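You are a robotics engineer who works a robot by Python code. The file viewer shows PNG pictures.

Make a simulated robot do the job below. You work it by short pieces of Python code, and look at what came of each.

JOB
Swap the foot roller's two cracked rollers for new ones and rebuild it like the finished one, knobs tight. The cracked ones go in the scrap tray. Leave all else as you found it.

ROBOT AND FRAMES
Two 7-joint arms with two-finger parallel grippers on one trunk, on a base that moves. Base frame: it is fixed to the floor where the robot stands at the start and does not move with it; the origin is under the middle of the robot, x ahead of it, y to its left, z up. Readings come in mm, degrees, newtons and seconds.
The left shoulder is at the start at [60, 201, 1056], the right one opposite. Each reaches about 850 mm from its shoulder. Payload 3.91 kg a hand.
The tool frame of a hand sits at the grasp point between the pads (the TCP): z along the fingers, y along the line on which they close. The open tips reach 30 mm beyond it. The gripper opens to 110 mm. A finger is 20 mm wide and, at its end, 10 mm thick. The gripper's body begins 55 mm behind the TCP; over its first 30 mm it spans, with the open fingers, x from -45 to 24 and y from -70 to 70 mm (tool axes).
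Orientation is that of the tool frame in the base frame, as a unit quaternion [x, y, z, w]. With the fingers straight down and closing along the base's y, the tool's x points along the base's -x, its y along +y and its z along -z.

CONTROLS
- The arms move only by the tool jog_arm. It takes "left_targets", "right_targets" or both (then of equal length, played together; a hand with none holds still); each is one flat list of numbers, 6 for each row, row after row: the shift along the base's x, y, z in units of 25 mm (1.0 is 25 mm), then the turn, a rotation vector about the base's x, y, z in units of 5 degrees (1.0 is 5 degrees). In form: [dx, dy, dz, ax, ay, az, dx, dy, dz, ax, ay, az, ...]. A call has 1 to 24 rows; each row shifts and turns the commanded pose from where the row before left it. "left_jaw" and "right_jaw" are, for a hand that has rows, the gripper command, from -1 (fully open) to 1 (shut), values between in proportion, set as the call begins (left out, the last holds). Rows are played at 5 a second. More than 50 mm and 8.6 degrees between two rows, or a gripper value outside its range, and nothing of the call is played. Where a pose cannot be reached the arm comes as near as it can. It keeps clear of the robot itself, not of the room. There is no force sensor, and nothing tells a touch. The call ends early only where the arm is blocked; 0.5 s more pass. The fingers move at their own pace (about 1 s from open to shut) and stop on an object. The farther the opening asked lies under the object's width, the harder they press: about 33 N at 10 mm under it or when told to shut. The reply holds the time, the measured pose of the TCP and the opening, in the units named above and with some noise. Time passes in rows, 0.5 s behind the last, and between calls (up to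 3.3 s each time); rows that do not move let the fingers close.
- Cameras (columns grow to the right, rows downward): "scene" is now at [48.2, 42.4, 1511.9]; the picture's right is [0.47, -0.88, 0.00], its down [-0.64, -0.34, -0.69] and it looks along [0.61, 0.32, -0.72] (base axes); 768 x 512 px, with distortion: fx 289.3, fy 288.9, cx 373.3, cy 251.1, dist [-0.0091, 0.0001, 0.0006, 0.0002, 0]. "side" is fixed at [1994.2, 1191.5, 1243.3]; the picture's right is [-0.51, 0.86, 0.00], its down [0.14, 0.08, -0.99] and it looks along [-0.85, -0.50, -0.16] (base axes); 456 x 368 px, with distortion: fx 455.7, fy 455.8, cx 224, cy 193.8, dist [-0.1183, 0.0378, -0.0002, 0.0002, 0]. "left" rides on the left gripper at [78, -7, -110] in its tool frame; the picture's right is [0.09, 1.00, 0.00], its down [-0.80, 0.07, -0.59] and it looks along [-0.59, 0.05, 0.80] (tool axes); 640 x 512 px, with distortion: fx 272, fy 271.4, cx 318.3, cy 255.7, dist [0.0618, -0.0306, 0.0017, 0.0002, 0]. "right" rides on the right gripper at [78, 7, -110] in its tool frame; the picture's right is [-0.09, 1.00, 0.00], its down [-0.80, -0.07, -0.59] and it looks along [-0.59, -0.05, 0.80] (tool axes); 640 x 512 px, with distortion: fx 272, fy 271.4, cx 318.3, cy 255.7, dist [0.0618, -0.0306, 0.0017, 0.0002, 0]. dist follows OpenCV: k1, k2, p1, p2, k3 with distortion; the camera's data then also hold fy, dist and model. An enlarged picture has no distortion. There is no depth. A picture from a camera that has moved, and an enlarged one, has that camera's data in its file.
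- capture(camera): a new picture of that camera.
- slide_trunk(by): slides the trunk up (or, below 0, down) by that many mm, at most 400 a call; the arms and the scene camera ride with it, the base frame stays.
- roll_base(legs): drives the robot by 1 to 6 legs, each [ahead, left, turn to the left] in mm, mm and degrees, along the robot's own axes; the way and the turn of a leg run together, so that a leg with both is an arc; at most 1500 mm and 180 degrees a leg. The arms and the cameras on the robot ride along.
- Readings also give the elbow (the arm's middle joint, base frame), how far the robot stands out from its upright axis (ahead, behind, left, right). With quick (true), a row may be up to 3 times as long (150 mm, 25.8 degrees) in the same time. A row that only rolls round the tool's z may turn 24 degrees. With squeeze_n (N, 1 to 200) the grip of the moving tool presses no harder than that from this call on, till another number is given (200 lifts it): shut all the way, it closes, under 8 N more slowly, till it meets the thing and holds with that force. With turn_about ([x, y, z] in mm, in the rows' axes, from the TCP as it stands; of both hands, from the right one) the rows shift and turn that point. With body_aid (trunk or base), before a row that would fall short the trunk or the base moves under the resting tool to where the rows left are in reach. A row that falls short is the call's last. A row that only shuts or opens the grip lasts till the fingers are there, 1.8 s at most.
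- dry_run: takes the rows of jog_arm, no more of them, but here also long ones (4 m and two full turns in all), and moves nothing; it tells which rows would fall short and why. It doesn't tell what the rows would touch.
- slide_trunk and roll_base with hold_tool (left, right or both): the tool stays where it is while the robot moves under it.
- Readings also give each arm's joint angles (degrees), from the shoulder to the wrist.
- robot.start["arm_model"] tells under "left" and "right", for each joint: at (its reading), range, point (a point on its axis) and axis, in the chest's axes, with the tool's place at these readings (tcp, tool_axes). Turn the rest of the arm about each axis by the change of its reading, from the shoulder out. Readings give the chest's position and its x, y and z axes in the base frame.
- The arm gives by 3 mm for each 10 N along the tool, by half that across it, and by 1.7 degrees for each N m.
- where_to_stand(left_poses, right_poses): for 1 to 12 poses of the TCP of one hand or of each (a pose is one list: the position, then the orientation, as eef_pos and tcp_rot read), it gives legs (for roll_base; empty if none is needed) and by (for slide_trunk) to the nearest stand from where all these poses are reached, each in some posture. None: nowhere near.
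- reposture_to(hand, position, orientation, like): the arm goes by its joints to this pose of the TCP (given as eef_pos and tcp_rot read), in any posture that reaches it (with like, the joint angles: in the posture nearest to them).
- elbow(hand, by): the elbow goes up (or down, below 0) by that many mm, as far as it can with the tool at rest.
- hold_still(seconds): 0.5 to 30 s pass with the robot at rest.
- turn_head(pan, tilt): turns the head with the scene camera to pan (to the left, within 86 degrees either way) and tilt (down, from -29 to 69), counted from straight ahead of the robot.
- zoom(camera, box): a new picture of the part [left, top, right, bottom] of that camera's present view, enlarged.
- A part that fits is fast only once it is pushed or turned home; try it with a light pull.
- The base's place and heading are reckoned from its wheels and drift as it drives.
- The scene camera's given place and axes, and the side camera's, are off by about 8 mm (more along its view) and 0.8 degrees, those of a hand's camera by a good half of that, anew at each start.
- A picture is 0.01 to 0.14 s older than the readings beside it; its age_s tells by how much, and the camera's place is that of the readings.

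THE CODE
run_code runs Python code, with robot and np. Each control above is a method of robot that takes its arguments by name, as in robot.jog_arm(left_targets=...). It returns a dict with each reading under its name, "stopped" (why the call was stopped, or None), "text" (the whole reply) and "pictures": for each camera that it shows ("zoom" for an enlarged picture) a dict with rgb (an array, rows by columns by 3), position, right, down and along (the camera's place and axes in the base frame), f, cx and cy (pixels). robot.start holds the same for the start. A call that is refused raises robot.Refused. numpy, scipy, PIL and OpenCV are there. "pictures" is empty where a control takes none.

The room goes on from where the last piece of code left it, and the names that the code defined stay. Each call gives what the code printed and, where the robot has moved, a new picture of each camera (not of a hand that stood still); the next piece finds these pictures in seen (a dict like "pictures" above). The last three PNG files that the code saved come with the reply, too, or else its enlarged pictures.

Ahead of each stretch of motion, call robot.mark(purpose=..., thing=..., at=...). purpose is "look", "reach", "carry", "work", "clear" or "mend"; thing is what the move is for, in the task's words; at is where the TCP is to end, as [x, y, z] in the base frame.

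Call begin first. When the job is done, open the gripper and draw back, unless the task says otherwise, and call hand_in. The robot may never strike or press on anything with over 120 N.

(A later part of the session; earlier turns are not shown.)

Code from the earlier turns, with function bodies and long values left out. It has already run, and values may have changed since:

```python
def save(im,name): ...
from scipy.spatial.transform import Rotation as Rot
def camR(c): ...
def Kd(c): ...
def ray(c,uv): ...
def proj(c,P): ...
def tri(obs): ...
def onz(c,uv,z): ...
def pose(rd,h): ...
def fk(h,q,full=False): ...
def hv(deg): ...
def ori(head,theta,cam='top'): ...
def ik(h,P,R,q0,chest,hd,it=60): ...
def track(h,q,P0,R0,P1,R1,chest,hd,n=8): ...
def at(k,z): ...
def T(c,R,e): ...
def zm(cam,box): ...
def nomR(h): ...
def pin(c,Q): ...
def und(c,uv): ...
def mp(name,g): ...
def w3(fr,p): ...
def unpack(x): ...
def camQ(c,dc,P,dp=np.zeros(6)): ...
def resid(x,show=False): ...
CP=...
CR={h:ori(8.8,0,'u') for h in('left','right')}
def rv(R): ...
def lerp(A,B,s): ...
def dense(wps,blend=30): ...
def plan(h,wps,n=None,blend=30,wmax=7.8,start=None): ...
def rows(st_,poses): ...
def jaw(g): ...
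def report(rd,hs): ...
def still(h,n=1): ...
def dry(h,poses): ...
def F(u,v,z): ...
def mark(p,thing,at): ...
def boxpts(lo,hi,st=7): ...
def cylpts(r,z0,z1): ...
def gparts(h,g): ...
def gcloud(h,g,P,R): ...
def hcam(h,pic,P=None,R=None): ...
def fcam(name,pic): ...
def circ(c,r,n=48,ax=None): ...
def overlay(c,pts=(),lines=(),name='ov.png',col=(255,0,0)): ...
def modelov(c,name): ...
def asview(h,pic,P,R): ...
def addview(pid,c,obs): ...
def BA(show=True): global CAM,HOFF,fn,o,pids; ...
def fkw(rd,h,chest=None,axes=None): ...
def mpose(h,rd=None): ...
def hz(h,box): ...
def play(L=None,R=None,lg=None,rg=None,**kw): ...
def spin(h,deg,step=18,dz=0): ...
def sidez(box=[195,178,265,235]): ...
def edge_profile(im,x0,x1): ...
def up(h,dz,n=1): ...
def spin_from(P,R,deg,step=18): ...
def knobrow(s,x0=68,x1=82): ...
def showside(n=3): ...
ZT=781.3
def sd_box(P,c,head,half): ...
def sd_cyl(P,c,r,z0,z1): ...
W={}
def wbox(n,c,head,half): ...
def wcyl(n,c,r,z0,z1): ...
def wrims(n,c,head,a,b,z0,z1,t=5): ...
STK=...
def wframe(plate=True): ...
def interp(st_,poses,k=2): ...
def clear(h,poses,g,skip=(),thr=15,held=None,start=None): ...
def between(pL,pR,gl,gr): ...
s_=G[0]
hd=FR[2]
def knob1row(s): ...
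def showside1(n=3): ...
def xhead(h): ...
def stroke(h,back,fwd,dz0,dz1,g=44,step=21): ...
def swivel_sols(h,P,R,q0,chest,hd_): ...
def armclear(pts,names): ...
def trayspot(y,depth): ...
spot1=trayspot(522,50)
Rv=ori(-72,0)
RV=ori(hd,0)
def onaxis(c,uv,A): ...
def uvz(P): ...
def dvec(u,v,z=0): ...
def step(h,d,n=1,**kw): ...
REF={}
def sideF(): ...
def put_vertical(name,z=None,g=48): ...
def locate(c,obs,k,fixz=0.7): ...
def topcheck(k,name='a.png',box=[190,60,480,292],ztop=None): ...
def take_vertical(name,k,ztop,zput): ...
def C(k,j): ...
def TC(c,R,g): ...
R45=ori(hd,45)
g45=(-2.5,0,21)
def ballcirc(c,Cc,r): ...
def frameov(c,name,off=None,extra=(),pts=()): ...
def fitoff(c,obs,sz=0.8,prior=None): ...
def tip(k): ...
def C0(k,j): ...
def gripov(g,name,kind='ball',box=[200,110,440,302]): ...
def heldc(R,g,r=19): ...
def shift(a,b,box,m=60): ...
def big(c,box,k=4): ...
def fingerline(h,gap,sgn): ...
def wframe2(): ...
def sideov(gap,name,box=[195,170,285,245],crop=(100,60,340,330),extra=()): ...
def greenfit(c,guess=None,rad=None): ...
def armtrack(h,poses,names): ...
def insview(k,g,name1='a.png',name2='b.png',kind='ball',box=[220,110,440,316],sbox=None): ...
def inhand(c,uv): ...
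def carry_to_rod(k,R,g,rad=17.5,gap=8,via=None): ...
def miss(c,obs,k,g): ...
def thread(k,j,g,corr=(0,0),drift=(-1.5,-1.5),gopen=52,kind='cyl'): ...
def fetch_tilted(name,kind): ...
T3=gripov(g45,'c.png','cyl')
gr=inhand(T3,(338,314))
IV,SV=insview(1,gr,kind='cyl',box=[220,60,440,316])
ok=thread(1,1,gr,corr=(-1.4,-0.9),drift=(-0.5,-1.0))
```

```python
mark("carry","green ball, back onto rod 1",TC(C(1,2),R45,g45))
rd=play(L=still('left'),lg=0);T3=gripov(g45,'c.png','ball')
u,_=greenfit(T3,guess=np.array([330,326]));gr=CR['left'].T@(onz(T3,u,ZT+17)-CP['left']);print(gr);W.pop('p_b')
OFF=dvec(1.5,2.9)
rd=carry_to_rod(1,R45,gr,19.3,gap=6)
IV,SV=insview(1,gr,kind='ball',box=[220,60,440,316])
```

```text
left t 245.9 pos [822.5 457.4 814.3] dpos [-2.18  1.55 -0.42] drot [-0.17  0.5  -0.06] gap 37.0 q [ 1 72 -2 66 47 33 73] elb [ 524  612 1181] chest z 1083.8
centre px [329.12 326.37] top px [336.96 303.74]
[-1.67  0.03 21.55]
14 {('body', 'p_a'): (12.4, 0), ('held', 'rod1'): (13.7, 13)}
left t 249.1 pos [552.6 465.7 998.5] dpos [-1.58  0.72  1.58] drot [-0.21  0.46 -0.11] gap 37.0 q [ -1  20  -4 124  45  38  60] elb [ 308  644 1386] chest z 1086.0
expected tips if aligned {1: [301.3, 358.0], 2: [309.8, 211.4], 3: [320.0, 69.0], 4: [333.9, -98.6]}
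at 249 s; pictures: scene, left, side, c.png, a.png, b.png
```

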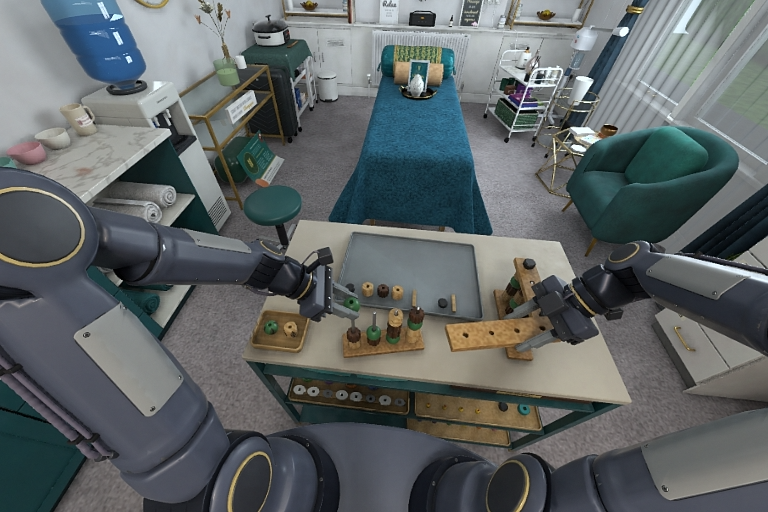

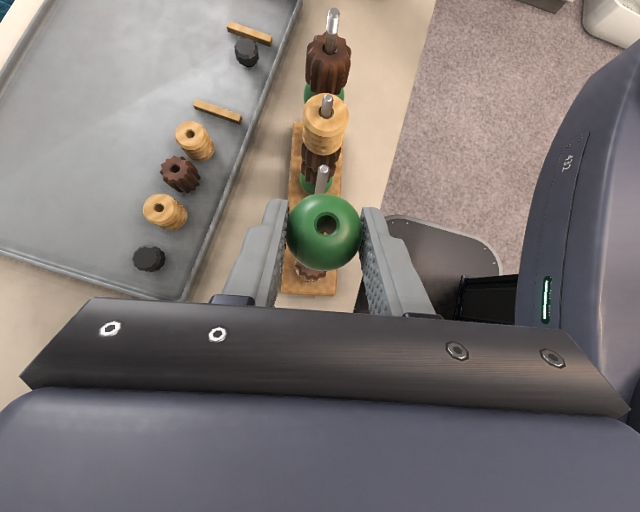

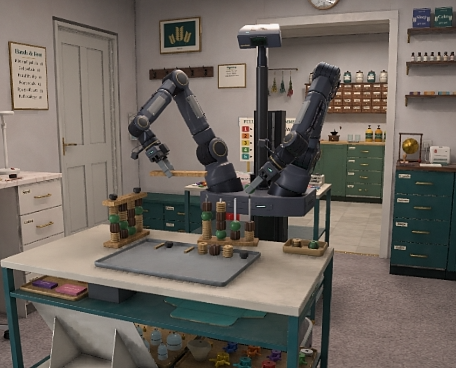

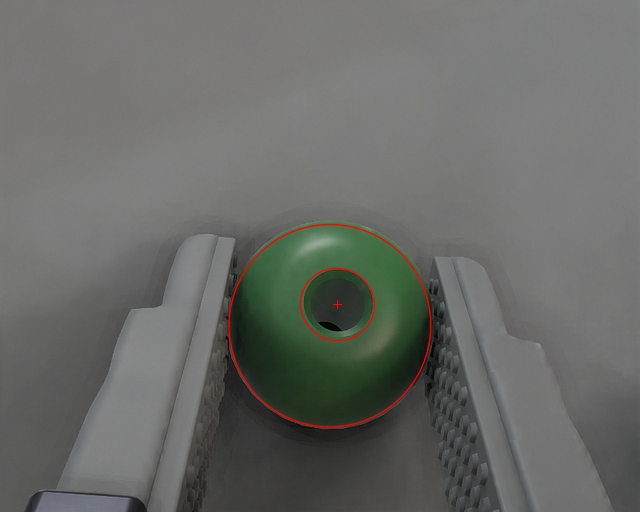

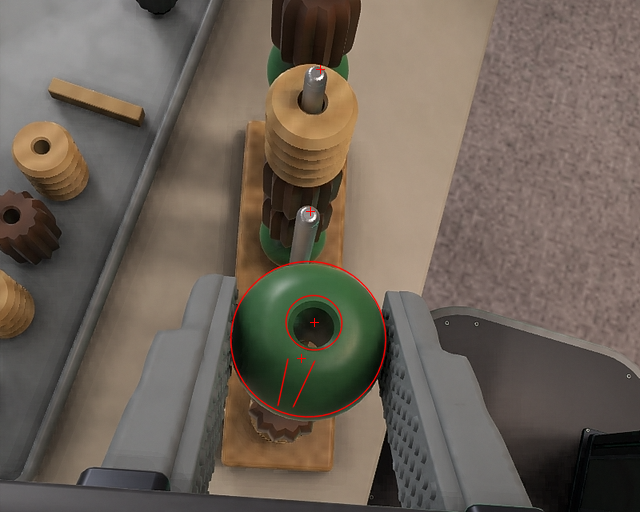

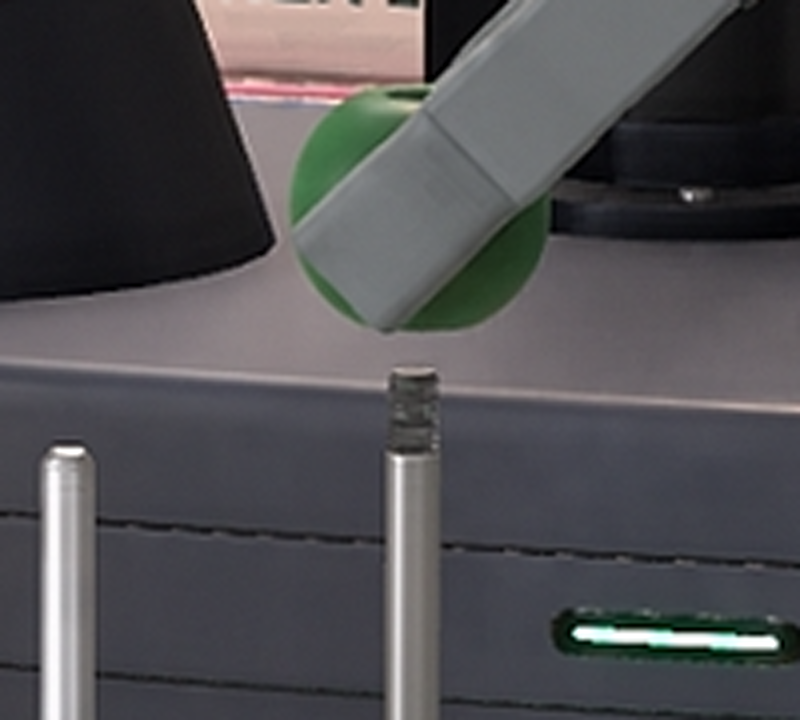

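```python
ok=thread(1,2,gr,corr=(0.6,0.4),drift=(-0.3,-0.8))
if ok:
    STK[1]=['rib','dark','ball'];wframe2();save(sideF()['rgb'],'c.png')
    Pp,_=REF['e']['park'];Pp=Pp*[1,1,0]+[0,0,ZT+42];P0=CP['left'].copy()
    p=plan('left',[(P0-R45[:,2]*78,R45,24,18),(np.array([655,505,960]),ori(hd,22),42,50),(Pp+[0,0,62],RV,40,18),(Pp,RV,15)])
    print(len(p),clear('left',p,50,thr=16,skip=('table',)))
    mark("reach","ribbed roller of rod 2",Pp)
    play(L=p)
    gV=np.array([0,0,25.]);T2=gripov(gV,'a.png','cyl')
```

```text
left t 250.5 pos [553.8 464.9 977.5] dpos [-0.96  0.34  0.08] drot [-0.19  0.31 -0.05] gap 37.0 q [  1  23  -3 125  48  36  55] elb [ 327  649 1373] chest z 1086.0
in-hand shift [0.04 0.24 0.97] z lag 0.1
left t 252.1 pos [552.3 464.5 895.7] dpos [-1.61 -0.06  0.68] drot [-0.39  0.39 -0.18] gap 37.0 q [ 12  38   4 125  61  26  33] elb [ 390  683 1325] chest z 1086.0
left t 252.8 pos [552.  464.9 895.8] dpos [-1.91  0.34  0.78] drot [-0.16  0.35  0.01] gap 51.7 q [ 12  38   4 125  61  27  33] elb [ 390  683 1325] chest z 1086.0
15 {('fing', 's1_2'): (3.5, 0), ('fing', 'p_e'): (7.3, 14), ('fing', 'trayrim1'): (9.5, 14), ('fing', 's1_1'): (10.7, 0), ('fing', 'trayfloor'): (12.0, 14)}
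left t 256.4 pos [743.9 376.2 823.8] dpos [-2.11 -0.8   0.5 ] drot [-0.09  0.07  0.07] gap 51.7 q [-36  77 -30  64  14  52 118] elb [ 499  410 1225] chest z 1085.0
centre px [330.32 304.3 ] top px [331.07 354.  ]
at 256 s; pictures: scene, left, side, b.png, c.png, a.png
```

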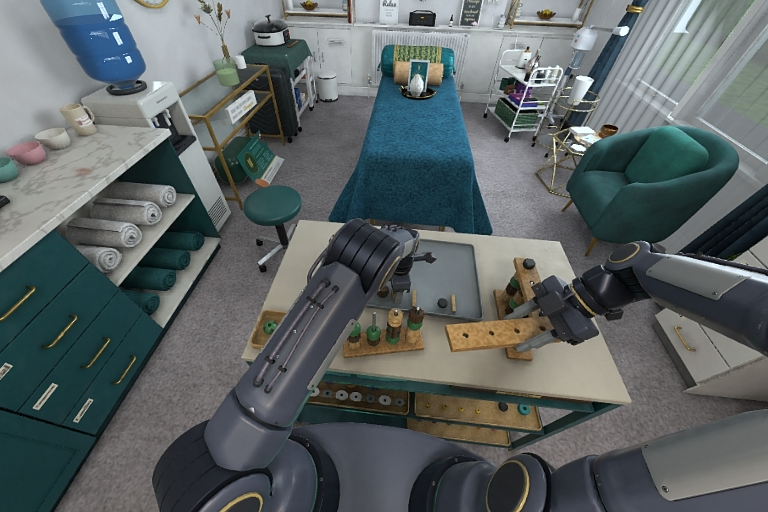

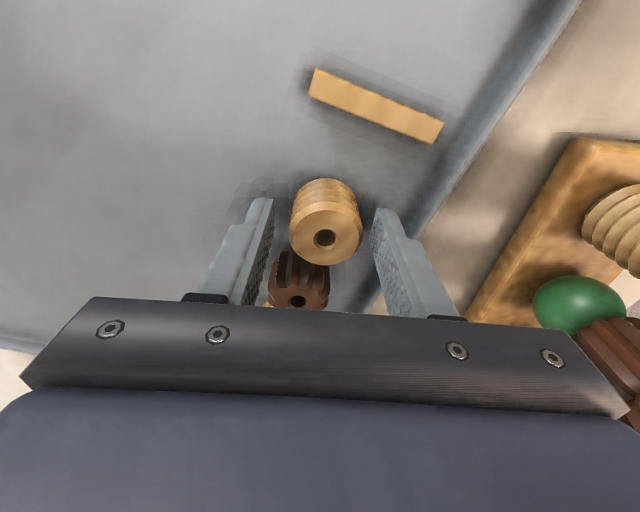

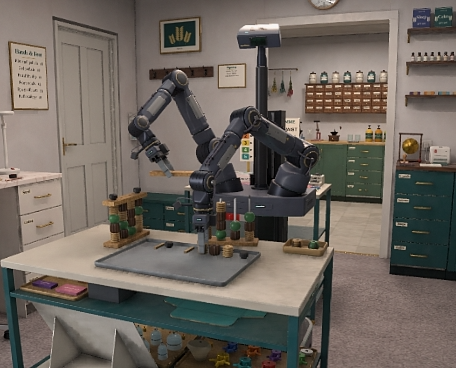

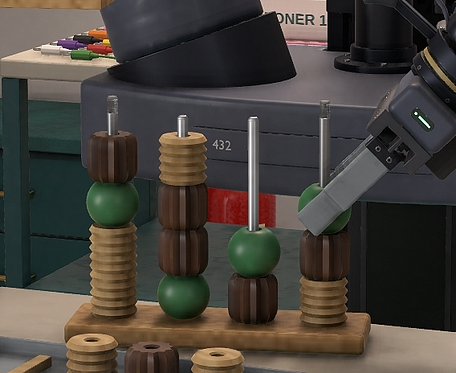

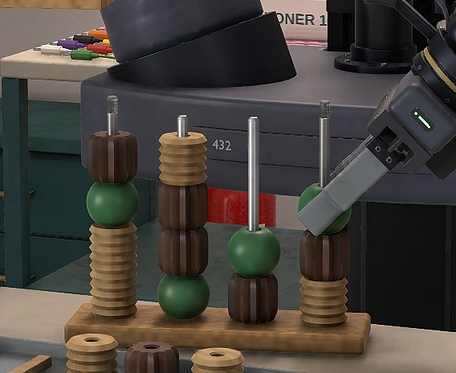

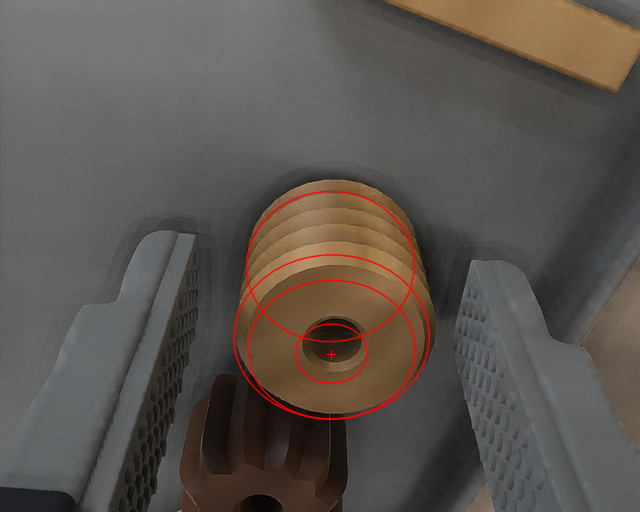

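```python
mark("carry","ribbed roller, back onto rod 2",F(s_,0,903.4))
rd=play(L=still('left'),lg=0);T3=gripov(gV,'c.png','cyl')
gr=inhand(T3,(332,343));print(gr);W.pop('p_e')
OFF=dvec(0.3,2.5)
rd=carry_to_rod(2,RV,gr,17.3,gap=6)
IV,SV=insview(2,gr,kind='cyl',box=[220,60,440,316])
```

```text
left t 258.3 pos [743.5 376.7 824.3] dpos [-2.51 -0.3   1.  ] drot [0.04 0.25 0.16] gap 33.5 q [-36  77 -30  64  14  52 118] elb [ 499  410 1225] chest z 1085.0
centre px [330.32 304.3 ] top px [331.07 354.  ]
[ 2.29 -0.08 25.  ]
12 {('held', 'p_d'): (11.5, 0), ('held', 'rod2'): (12.6, 11)}
left t 261.0 pos [572.5 404.5 993.1] dpos [-3.07 -1.66  0.3 ] drot [0.1  0.35 0.16] gap 33.5 q [-59  39 -38 105   6  52 123] elb [ 336  456 1394] chest z 1085.4
expected tips if aligned {1: [291.6, 442.5], 2: [307.9, 278.4], 3: [331.4, 71.1], 4: [377.9, -299.8]}
at 261 s; pictures: scene, left, side, c.png, a.png, b.png
```

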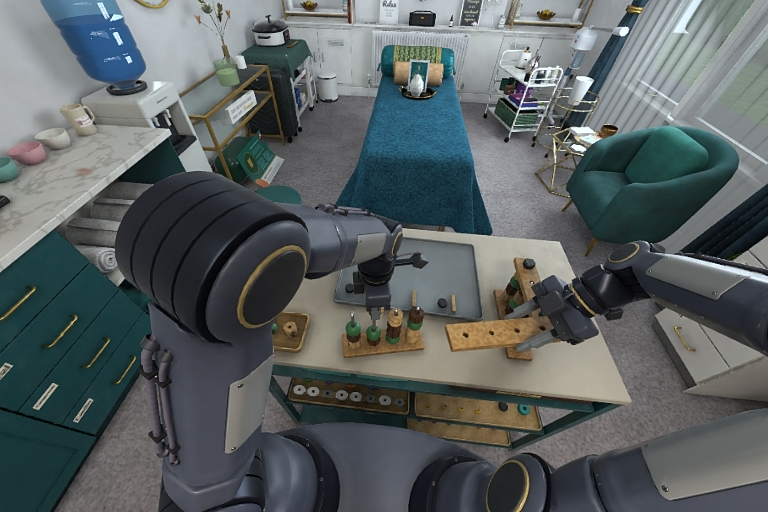

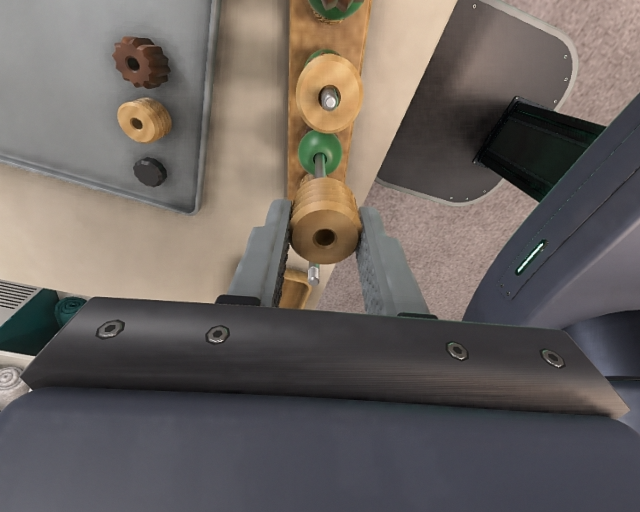

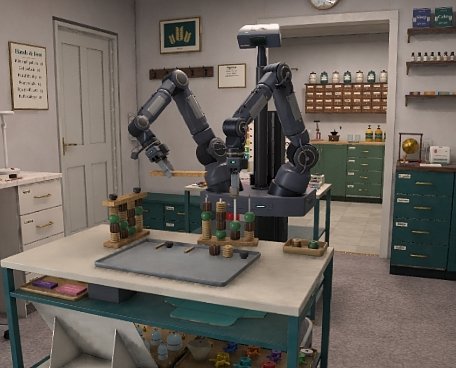

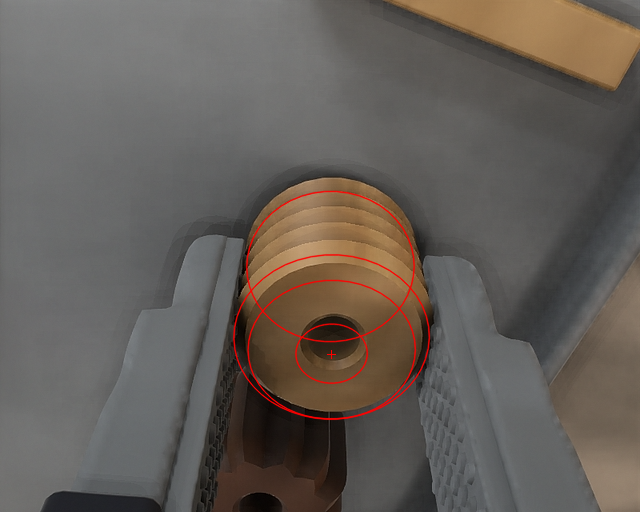

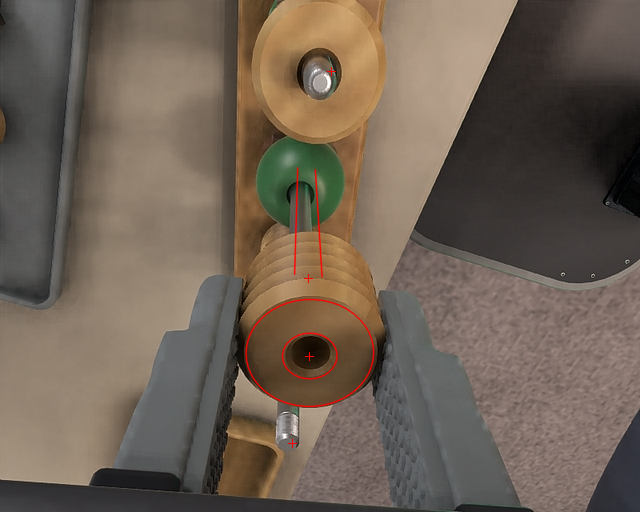

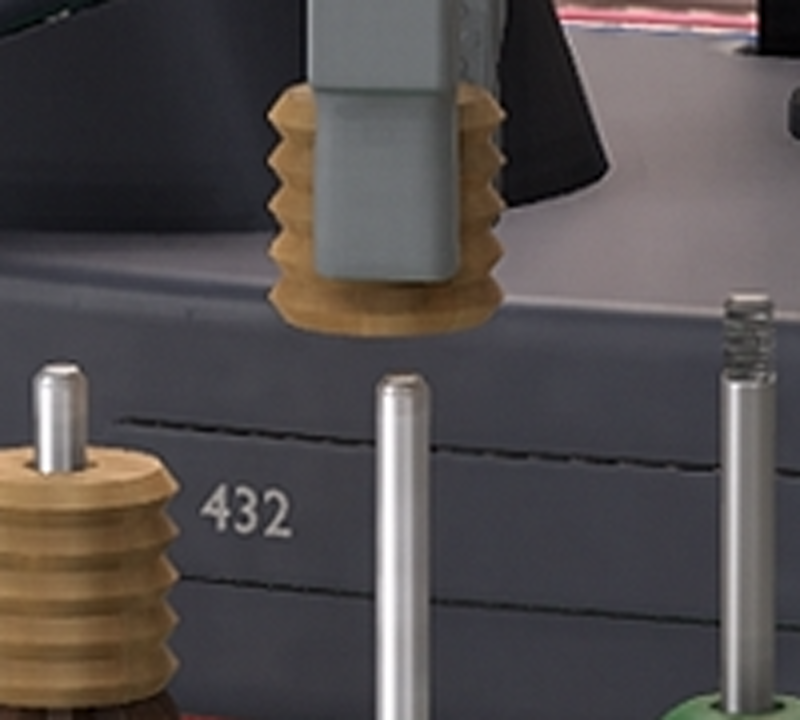

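```python
e=miss(IV,{1:(287.5,444.5),3:(321.5,81.5)},2,gr)
rd=step('left',dvec(-2.1,e[1]*0.9,-2.5),n=1)
IV,SV=insview(2,gr,kind='cyl',box=[220,60,440,316])
```

```text
rod 2 at uvz [50.01  4.11 -0.94] yaw 0.36 res 1.3
miss u,v [-2.32  1.61]
left t 261.6 pos [573.5 408.6 991.2] dpos [-2.69 -0.03  0.9 ] drot [0.1  0.35 0.07] gap 33.5 q [-58  39 -38 106   6  51 122] elb [ 335  459 1394] chest z 1085.4
expected tips if aligned {1: [291.5, 447.8], 2: [308.0, 282.2], 3: [331.8, 72.6], 4: [379.7, -306.4]}
at 262 s; pictures: scene, left, side, a.png, b.png
```

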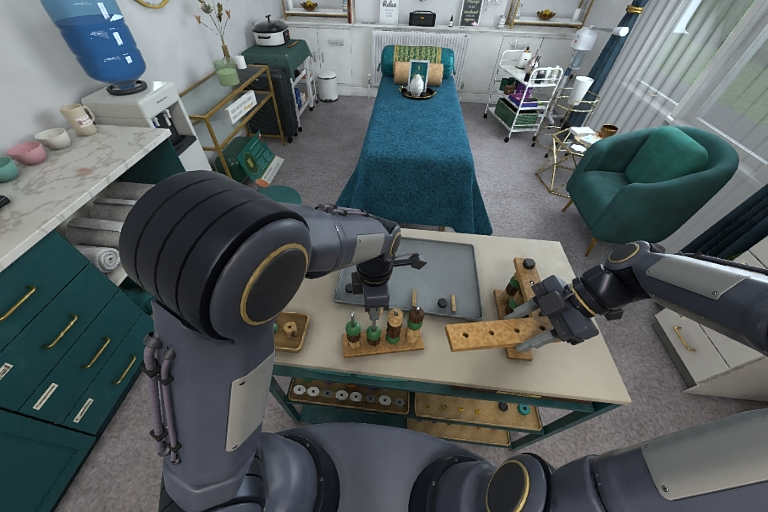

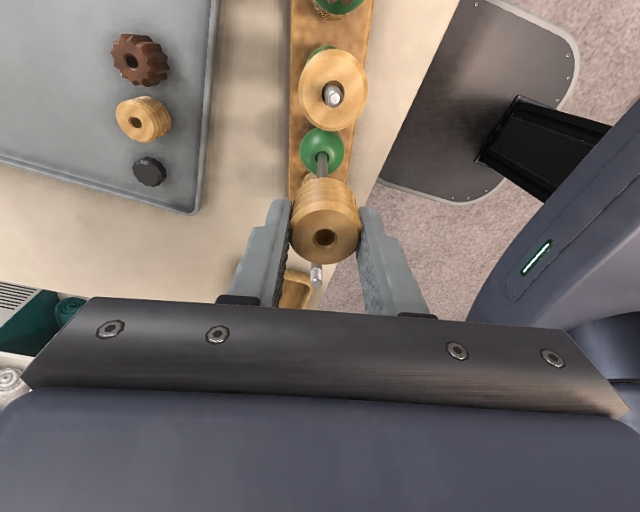

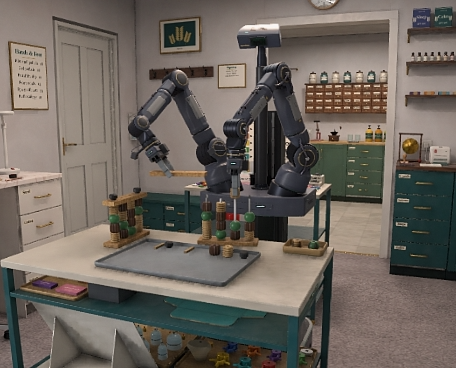

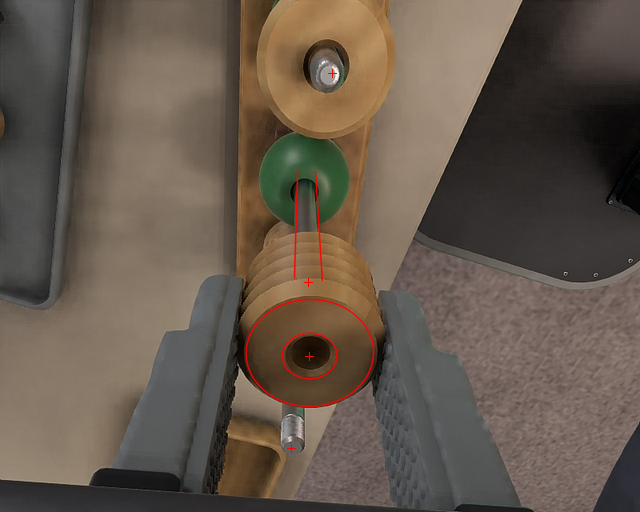

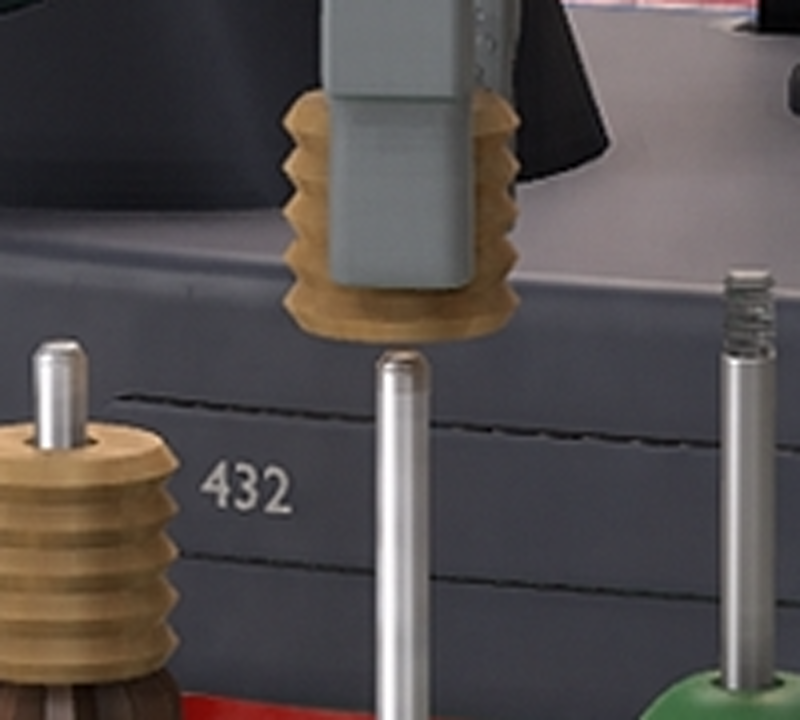

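```python
def fetch_vertical(name,ztop,dx=0):
    Pp,_=REF[name]['park'];Pp=Pp*[1,1,0]+[0,0,ZT+42]+hv(hd)*dx;P0=CP['left'].copy()
    p=plan('left',[(P0*[1,1,0]+[0,0,ztop],RV,26,12),(Pp*[1,1,0]+[-10,0,ztop-15],RV,42,60),(Pp+[0,0,55],RV,38,12),(Pp,RV,15)])
    print(len(p),clear('left',p,50,thr=14,skip=('table',)));play(L=p);return gripov(gV,'a.png','cyl')
ok=thread(2,2,gr,corr=(0,0),drift=(1.2,-0.5),gopen=50)
if ok:
    STK[2]=['dark','ball','rib'];wframe2()
    mark("reach","dark roller of rod 2",REF['d']['park'][0])
    T2=fetch_vertical('d',998,2)
```

```text
left t 262.8 pos [574.5 409.7 975.4] dpos [-1.69  1.07  2.1 ] drot [-0.12  0.22  0.16] gap 33.5 q [-57  41 -37 106   7  48 121] elb [ 344  457 1388] chest z 1085.4
in-hand shift [ 0.   -0.07  0.99] z lag 2.1
left t 264.3 pos [572.7 408.9 904.5] dpos [-3.44  1.57  0.9 ] drot [0.2  0.28 0.16] gap 33.5 q [-51  49 -33 109  11  37 119] elb [ 388  436 1361] chest z 1085.4
left t 265.0 pos [572.5 407.8 904.6] dpos [-3.64  0.47  1.  ] drot [0.26 0.38 0.16] gap 50.5 q [-51  49 -33 109  11  37 119] elb [ 384  436 1362] chest z 1085.4
15 {('fing', 's2_2'): (4.6, 0), ('fing', 'p_d'): (7.3, 12), ('body', 'rod1'): (7.7, 0), ('fing', 'trayrim1'): (10.2, 14), ('fing', 'trayfloor'): (12.0, 14)}
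left t 268.5 pos [739.7 418.4 824.7] dpos [-1.85 -0.73  1.4 ] drot [0.26 0.38 0.16] gap 50.5 q [-33  74 -30  68  14  50 114] elb [ 504  433 1232] chest z 1085.5
centre px [330.32 304.3 ] top px [331.07 354.  ]
at 268 s; pictures: scene, left, side, b.png, a.png
```

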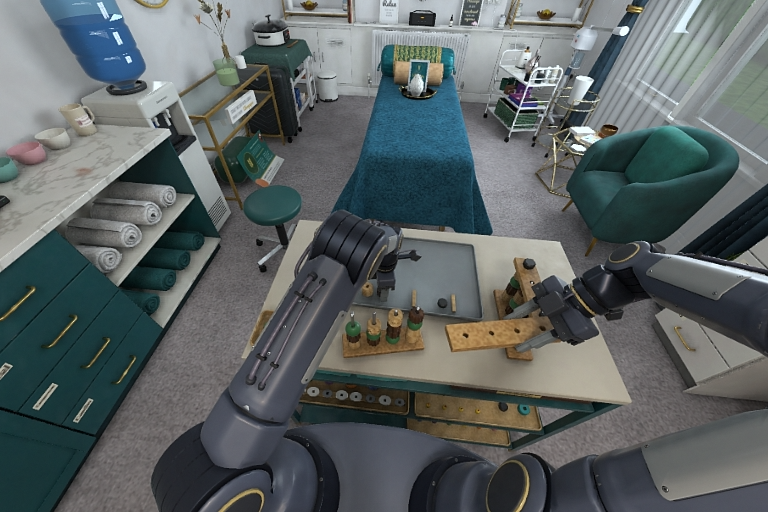

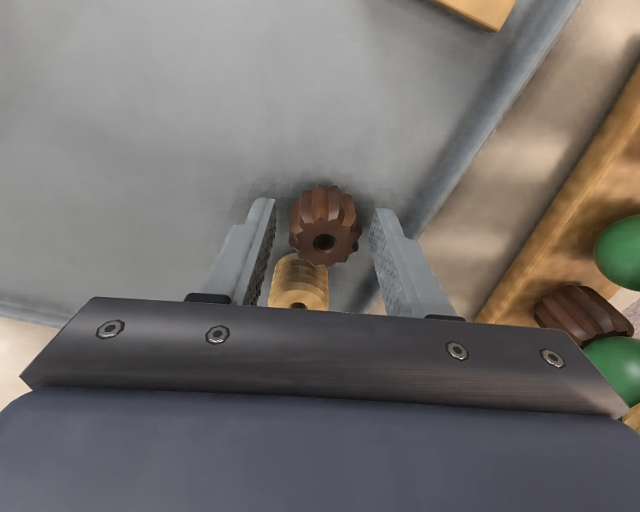

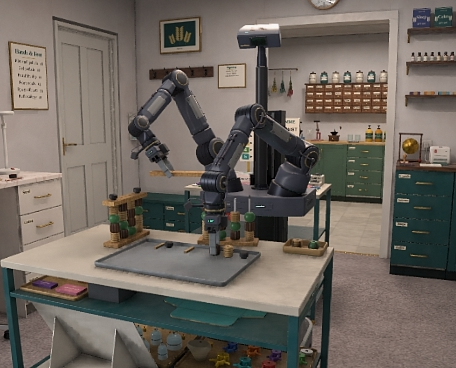

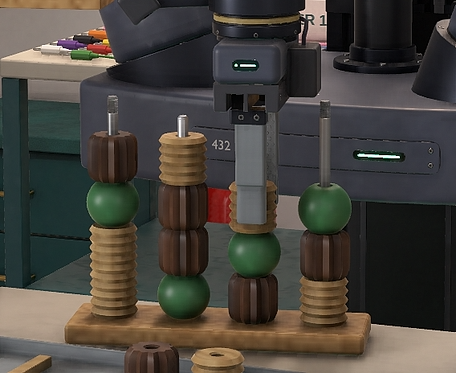

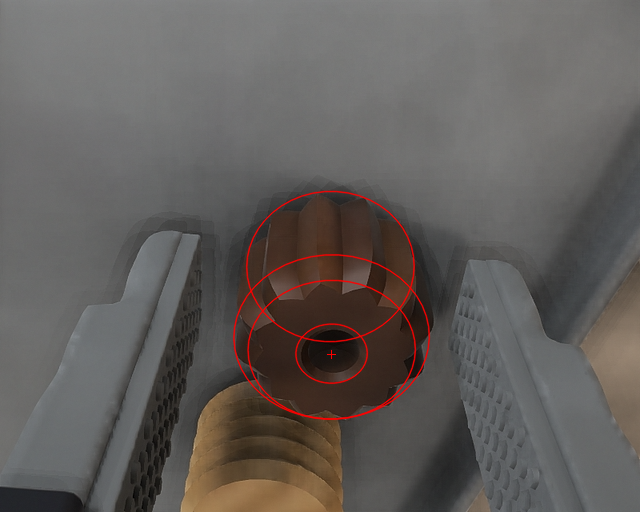

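```python
mark("carry","dark roller, back onto rod 2",F(s_,0,937.4))
rd=play(L=still('left'),lg=0);T3=gripov(gV,'c.png','cyl')
gr=inhand(T3,(331.5,353.5));print(gr);W.pop('p_d')
OFF=dvec(-1.5,3.7)
rd=carry_to_rod(2,RV,gr,18,gap=6)
IV,SV=insview(2,gr,kind='cyl',box=[220,60,440,316])
```

```text
left t 269.8 pos [739.7 418.7 824.7] dpos [-1.85 -0.43  1.4 ] drot [-0.25  0.45  0.  ] gap 35.1 q [-33  74 -30  68  14  50 113] elb [ 500  433 1232] chest z 1085.5
centre px [330.32 304.3 ] top px [331.07 354.  ]
[ 0.11  0.06 25.  ]
12 {('held', 'p_a'): (10.7, 0), ('held', 'rod2'): (11.9, 11)}
left t 272.6 pos [574.1 405.5 992.2] dpos [-2.86 -0.78 -0.6 ] drot [0.17 0.44 0.07] gap 35.1 q [-59  40 -38 105   7  51 122] elb [ 339  458 1393] chest z 1085.0
expected tips if aligned {1: [291.5, 447.5], 2: [307.7, 285.3], 3: [330.8, 81.9], 4: [376.3, -278.4]}
at 273 s; pictures: scene, left, side, c.png, a.png, b.png
```

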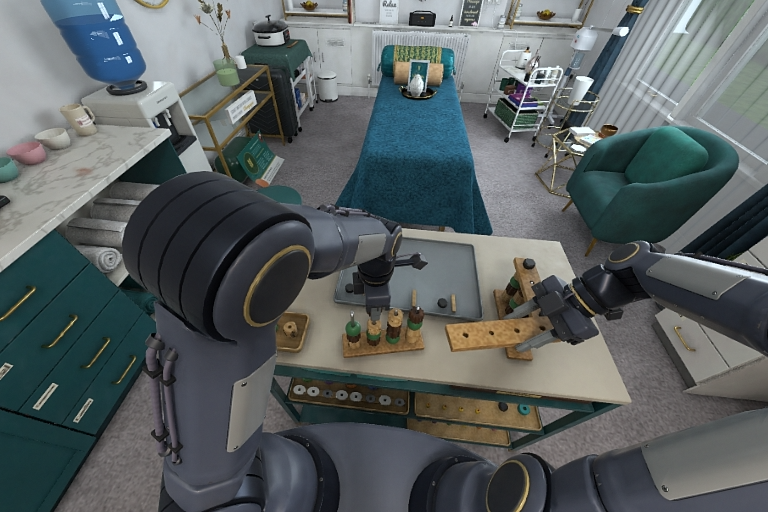

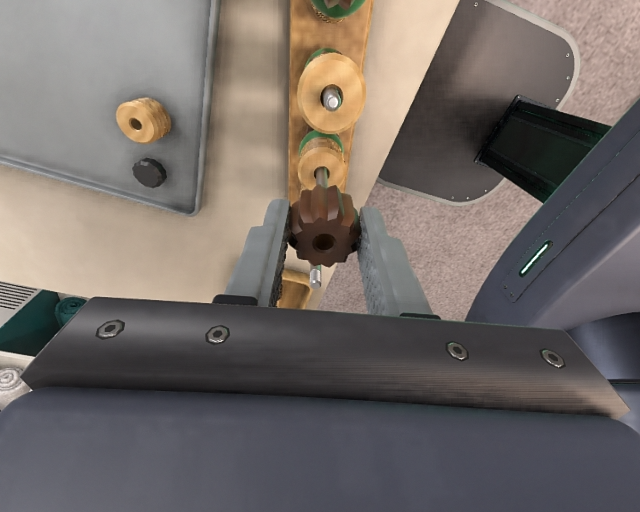

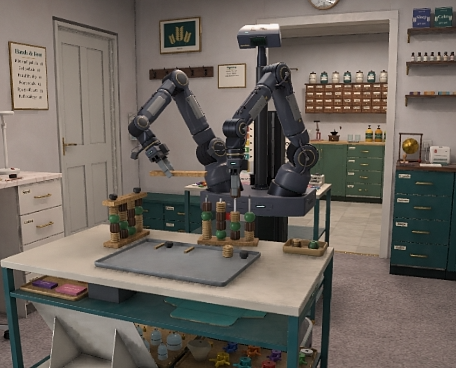

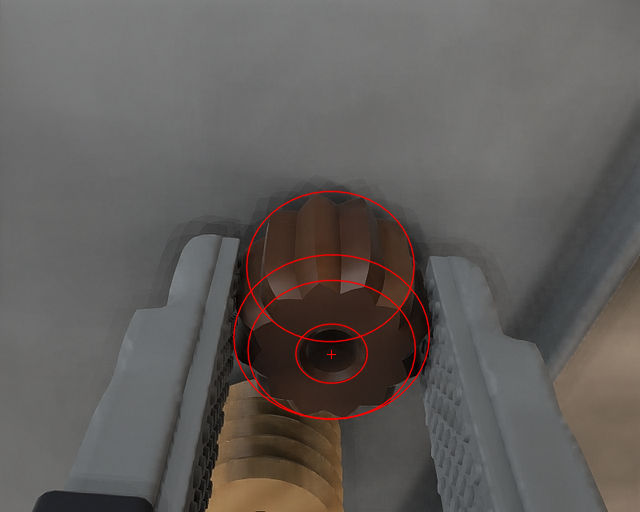

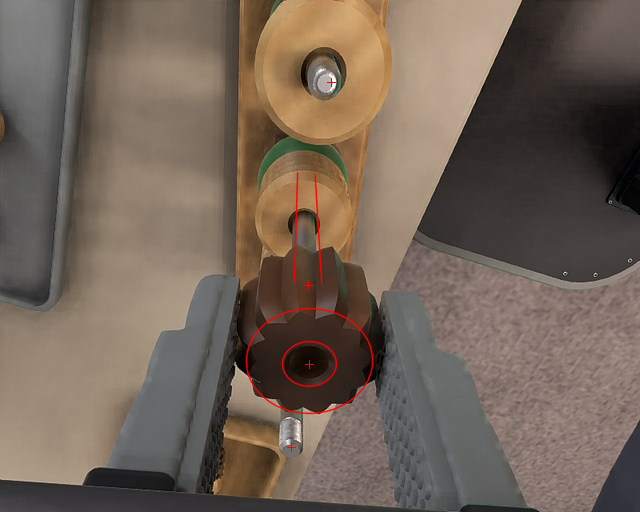

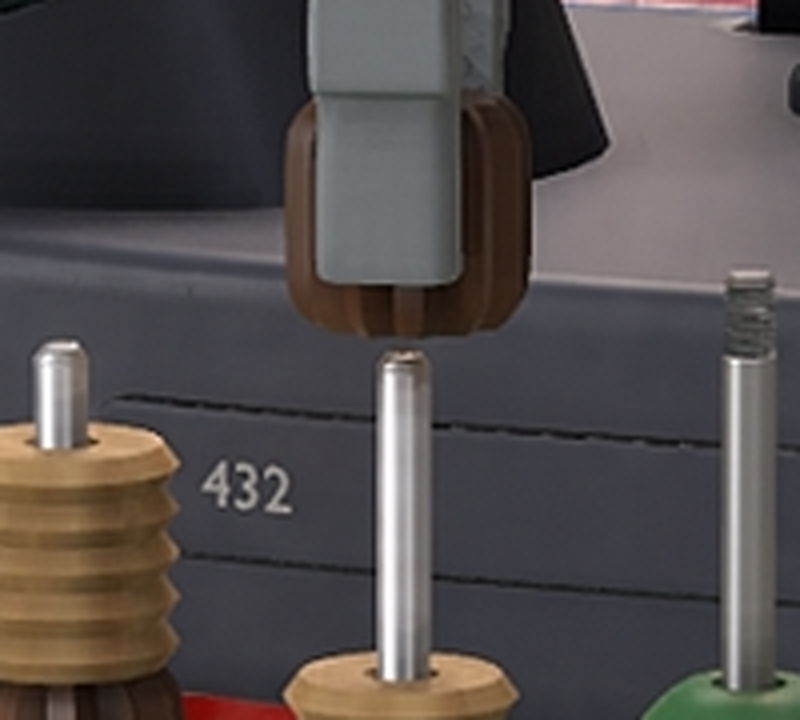

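```python
ok=thread(2,3,gr,corr=(0.3,0.4),drift=(0.7,-0.3),gopen=50)
if ok:
    STK[2]=['dark','ball','rib','dark'];wframe2()
    mark("reach","ribbed top roller of rod 1",REF['a']['park'][0])
    T2=fetch_vertical('a',1002,0.5)
```

```text
left t 273.9 pos [574.7 406.9 972.9] dpos [-2.74  0.77 -0.4 ] drot [0.2  0.28 0.07] gap 35.1 q [-57  42 -37 106   8  48 122] elb [ 348  454 1386] chest z 1085.0
in-hand shift [ 0.06 -0.03  0.99] z lag -0.4
left t 274.9 pos [575.4 405.9 937.6] dpos [-2.    0.53  0.  ] drot [0.26 0.38 0.07] gap 35.1 q [-54  46 -35 107  10  43 120] elb [ 366  441 1375] chest z 1085.0
left t 275.7 pos [576.2 405.  938.8] dpos [-1.2  -0.37  1.2 ] drot [0.13 0.19 0.07] gap 50.3 q [-54  46 -35 107  10  43 120] elb [ 367  440 1373] chest z 1085.0
14 {('fing', 's2_3'): (3.4, 0), ('fing', 'p_a'): (7.3, 11), ('fing', 'trayrim1'): (10.1, 13), ('fing', 'trayfloor'): (12.0, 13)}
left t 279.0 pos [733.1 464.7 823.9] dpos [-2.76  0.17  0.6 ] drot [0.07 0.09 0.07] gap 50.3 q [-29  71 -31  72  13  47 109] elb [ 504  455 1242] chest z 1085.2
centre px [330.32 304.3 ] top px [331.07 354.  ]
at 279 s; pictures: scene, left, side, b.png, a.png
```

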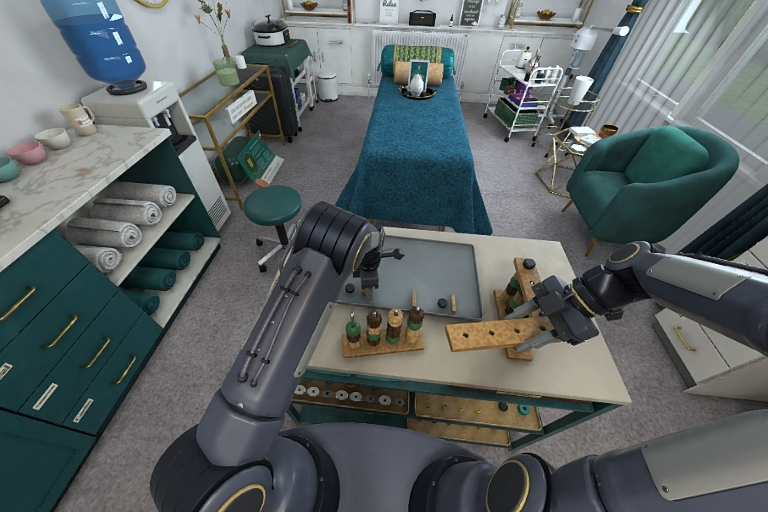

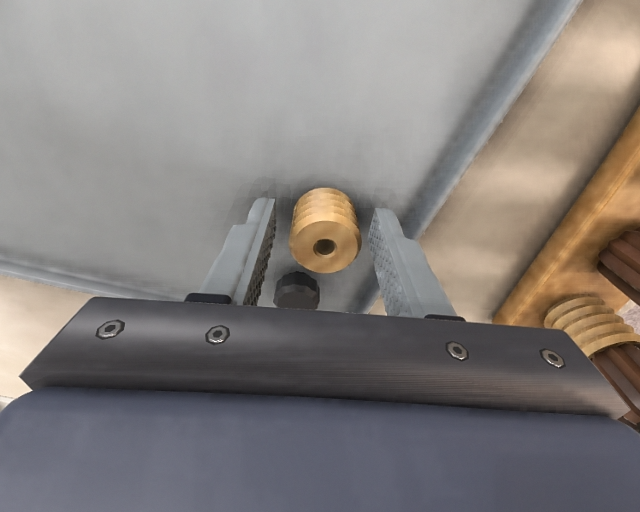

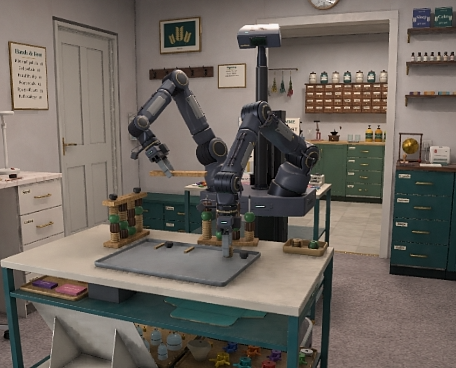

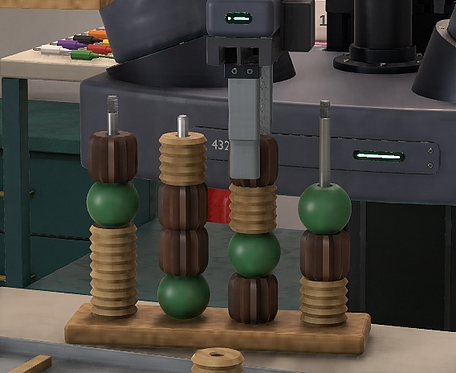

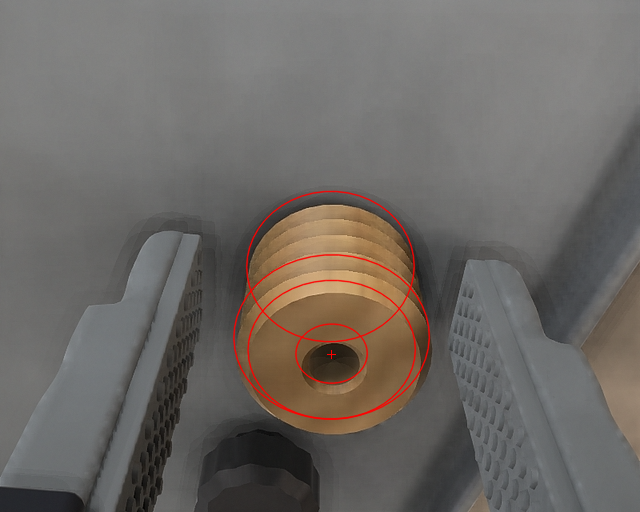

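```python
mark("carry","ribbed top roller, back onto rod 1",F(0,0,937.4))
rd=play(L=still('left'),lg=0);T3=gripov(gV,'c.png','cyl')
gr=inhand(T3,(330.5,366.5));print(gr);W.pop('p_a')
OFF=dvec(-1.0,3.3)
rd=carry_to_rod(1,RV,gr,17.3,gap=6)
IV,SV=insview(1,gr,kind='cyl',box=[210,0,450,316])
```

```text
left t 280.2 pos [732.9 465.  824.1] dpos [-2.96  0.47  0.8 ] drot [0.36 0.31 0.07] gap 33.5 q [-29  71 -31  72  13  48 109] elb [ 502  457 1240] chest z 1085.2
centre px [330.32 304.3 ] top px [331.07 354.  ]
[-2.65  0.18 25.  ]
12 {('held', 'rod1'): (11.8, 11)}
left t 283.0 pos [ 556.9  450.7 1006.1] dpos [-2.75 -1.16  0.6 ] drot [0.17 0.44 0.07] gap 33.5 q [-58  33 -42 110   3  52 120] elb [ 316  487 1404] chest z 1085.8
expected tips if aligned {1: [309.6, 334.5], 2: [326.5, 165.5], 3: [353.3, -75.6], 4: [415.8, -596.8]}
at 283 s; pictures: scene, left, side, c.png, a.png, b.png
```

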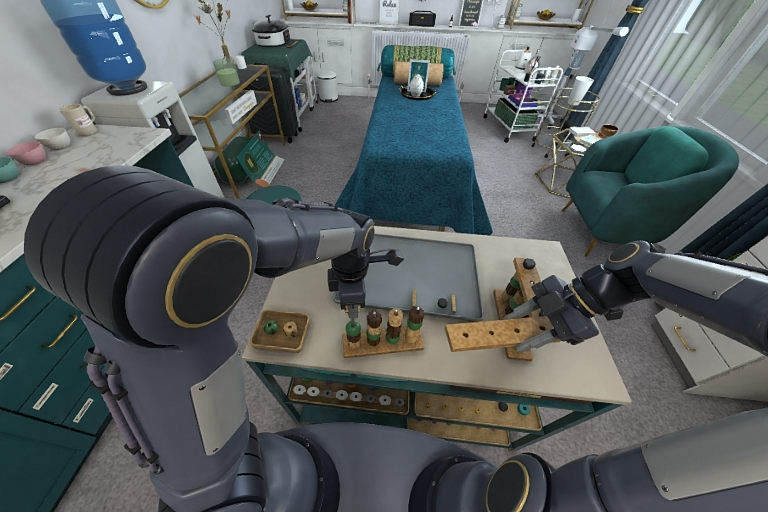

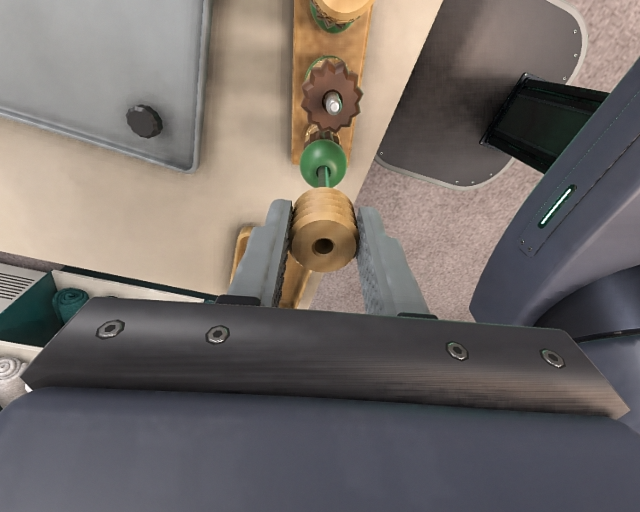

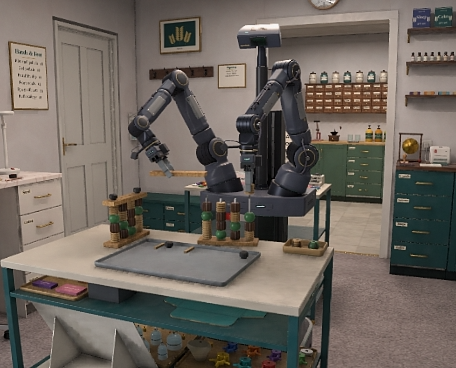

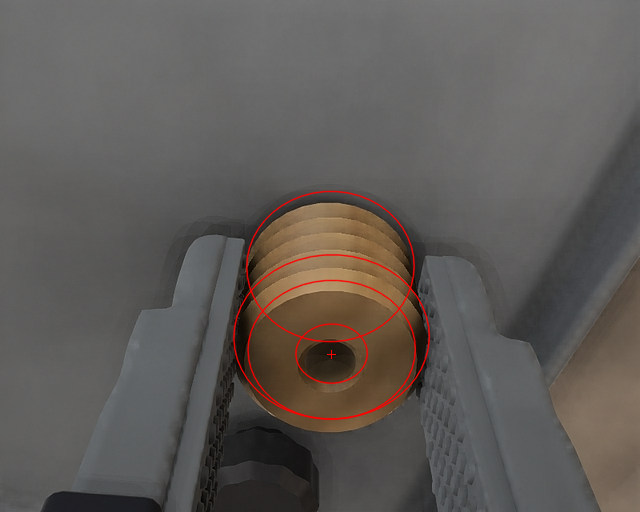

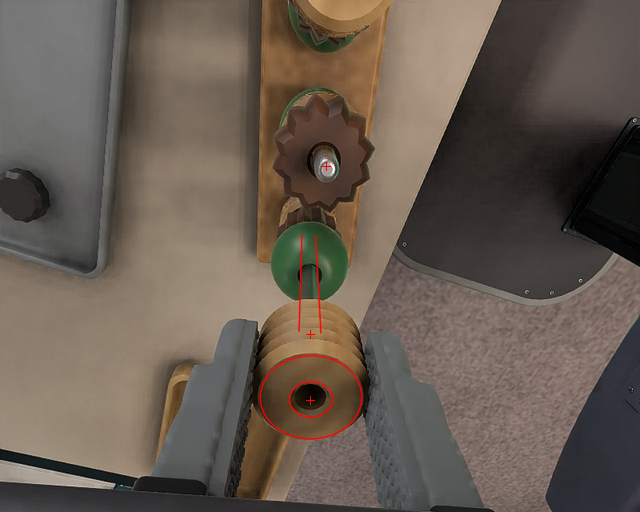

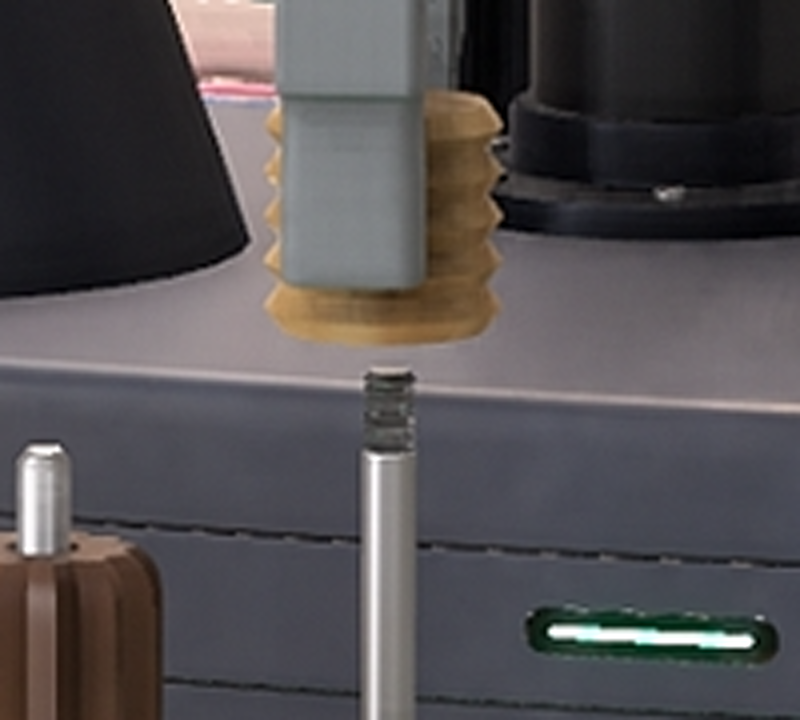

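```python
ok=thread(1,3,gr,corr=(-0.7,0.0),drift=(0.3,0.0),gopen=46)
if ok:
    STK[1]=['rib','dark','ball','rib'];wframe2();save(sideF()['rgb'],'c.png')
    Pp=spot1+[0,0,816.0];P0=CP['left'].copy()
    p=plan('left',[(P0*[1,1,0]+[0,0,1010],RV,26,12),(Pp*[1,1,0]+[-10,0,990],Rv,42,60),(Pp+[0,0,48],Rv,38,12),(Pp,Rv,14)])
    print(len(p),clear('left',p,46,thr=14,skip=('table',)))
    mark("reach","left knob",Pp)
    play(L=p)
    I2=hcam('left',hz('left',[230,150,410,294]));P=CP['left']*[1,1,0]
    overlay(I2,[P+[0,0,ZT+22]],[circ(P+[0,0,ZT+22],12),circ(P+[0,0,ZT+19],15)],'a.png');
```

```text
left t 284.3 pos [557.6 452.7 986.5] dpos [-1.81  0.18  0.5 ] drot [0.17 0.44 0.  ] gap 33.5 q [-56  35 -41 111   4  48 118] elb [ 329  484 1401] chest z 1085.9
in-hand shift [ 0.02 -0.03  0.99] z lag 0.5
left t 285.5 pos [554.3 451.2 940. ] dpos [-5.21 -1.04  2.4 ] drot [-0.13 -0.19  0.07] gap 33.5 q [-52  40 -38 115   7  39 116] elb [ 358  474 1389] chest z 1085.8
left t 286.3 pos [553.9 452.3 938.8] dpos [-5.61  0.06  1.2 ] drot [0.01 0.41 0.07] gap 45.5 q [-52  40 -38 114   7  39 116] elb [ 358  471 1387] chest z 1085.8
14 {('fing', 's1_3'): (2.6, 0), ('fing', 'trayfloor'): (4.7, 13), ('fing', 'knob1'): (8.0, 12), ('fing', 'trayrim1'): (10.3, 12)}
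left t 289.6 pos [724.7 522.3 816. ] dpos [-2.29  0.3   0.  ] drot [0.18 0.44 0.23] gap 45.5 q [-23  68 -31  75  12  45 100] elb [ 509  492 1243] chest z 1085.8
at 290 s; pictures: scene, left, side, b.png, c.png, a.png
```

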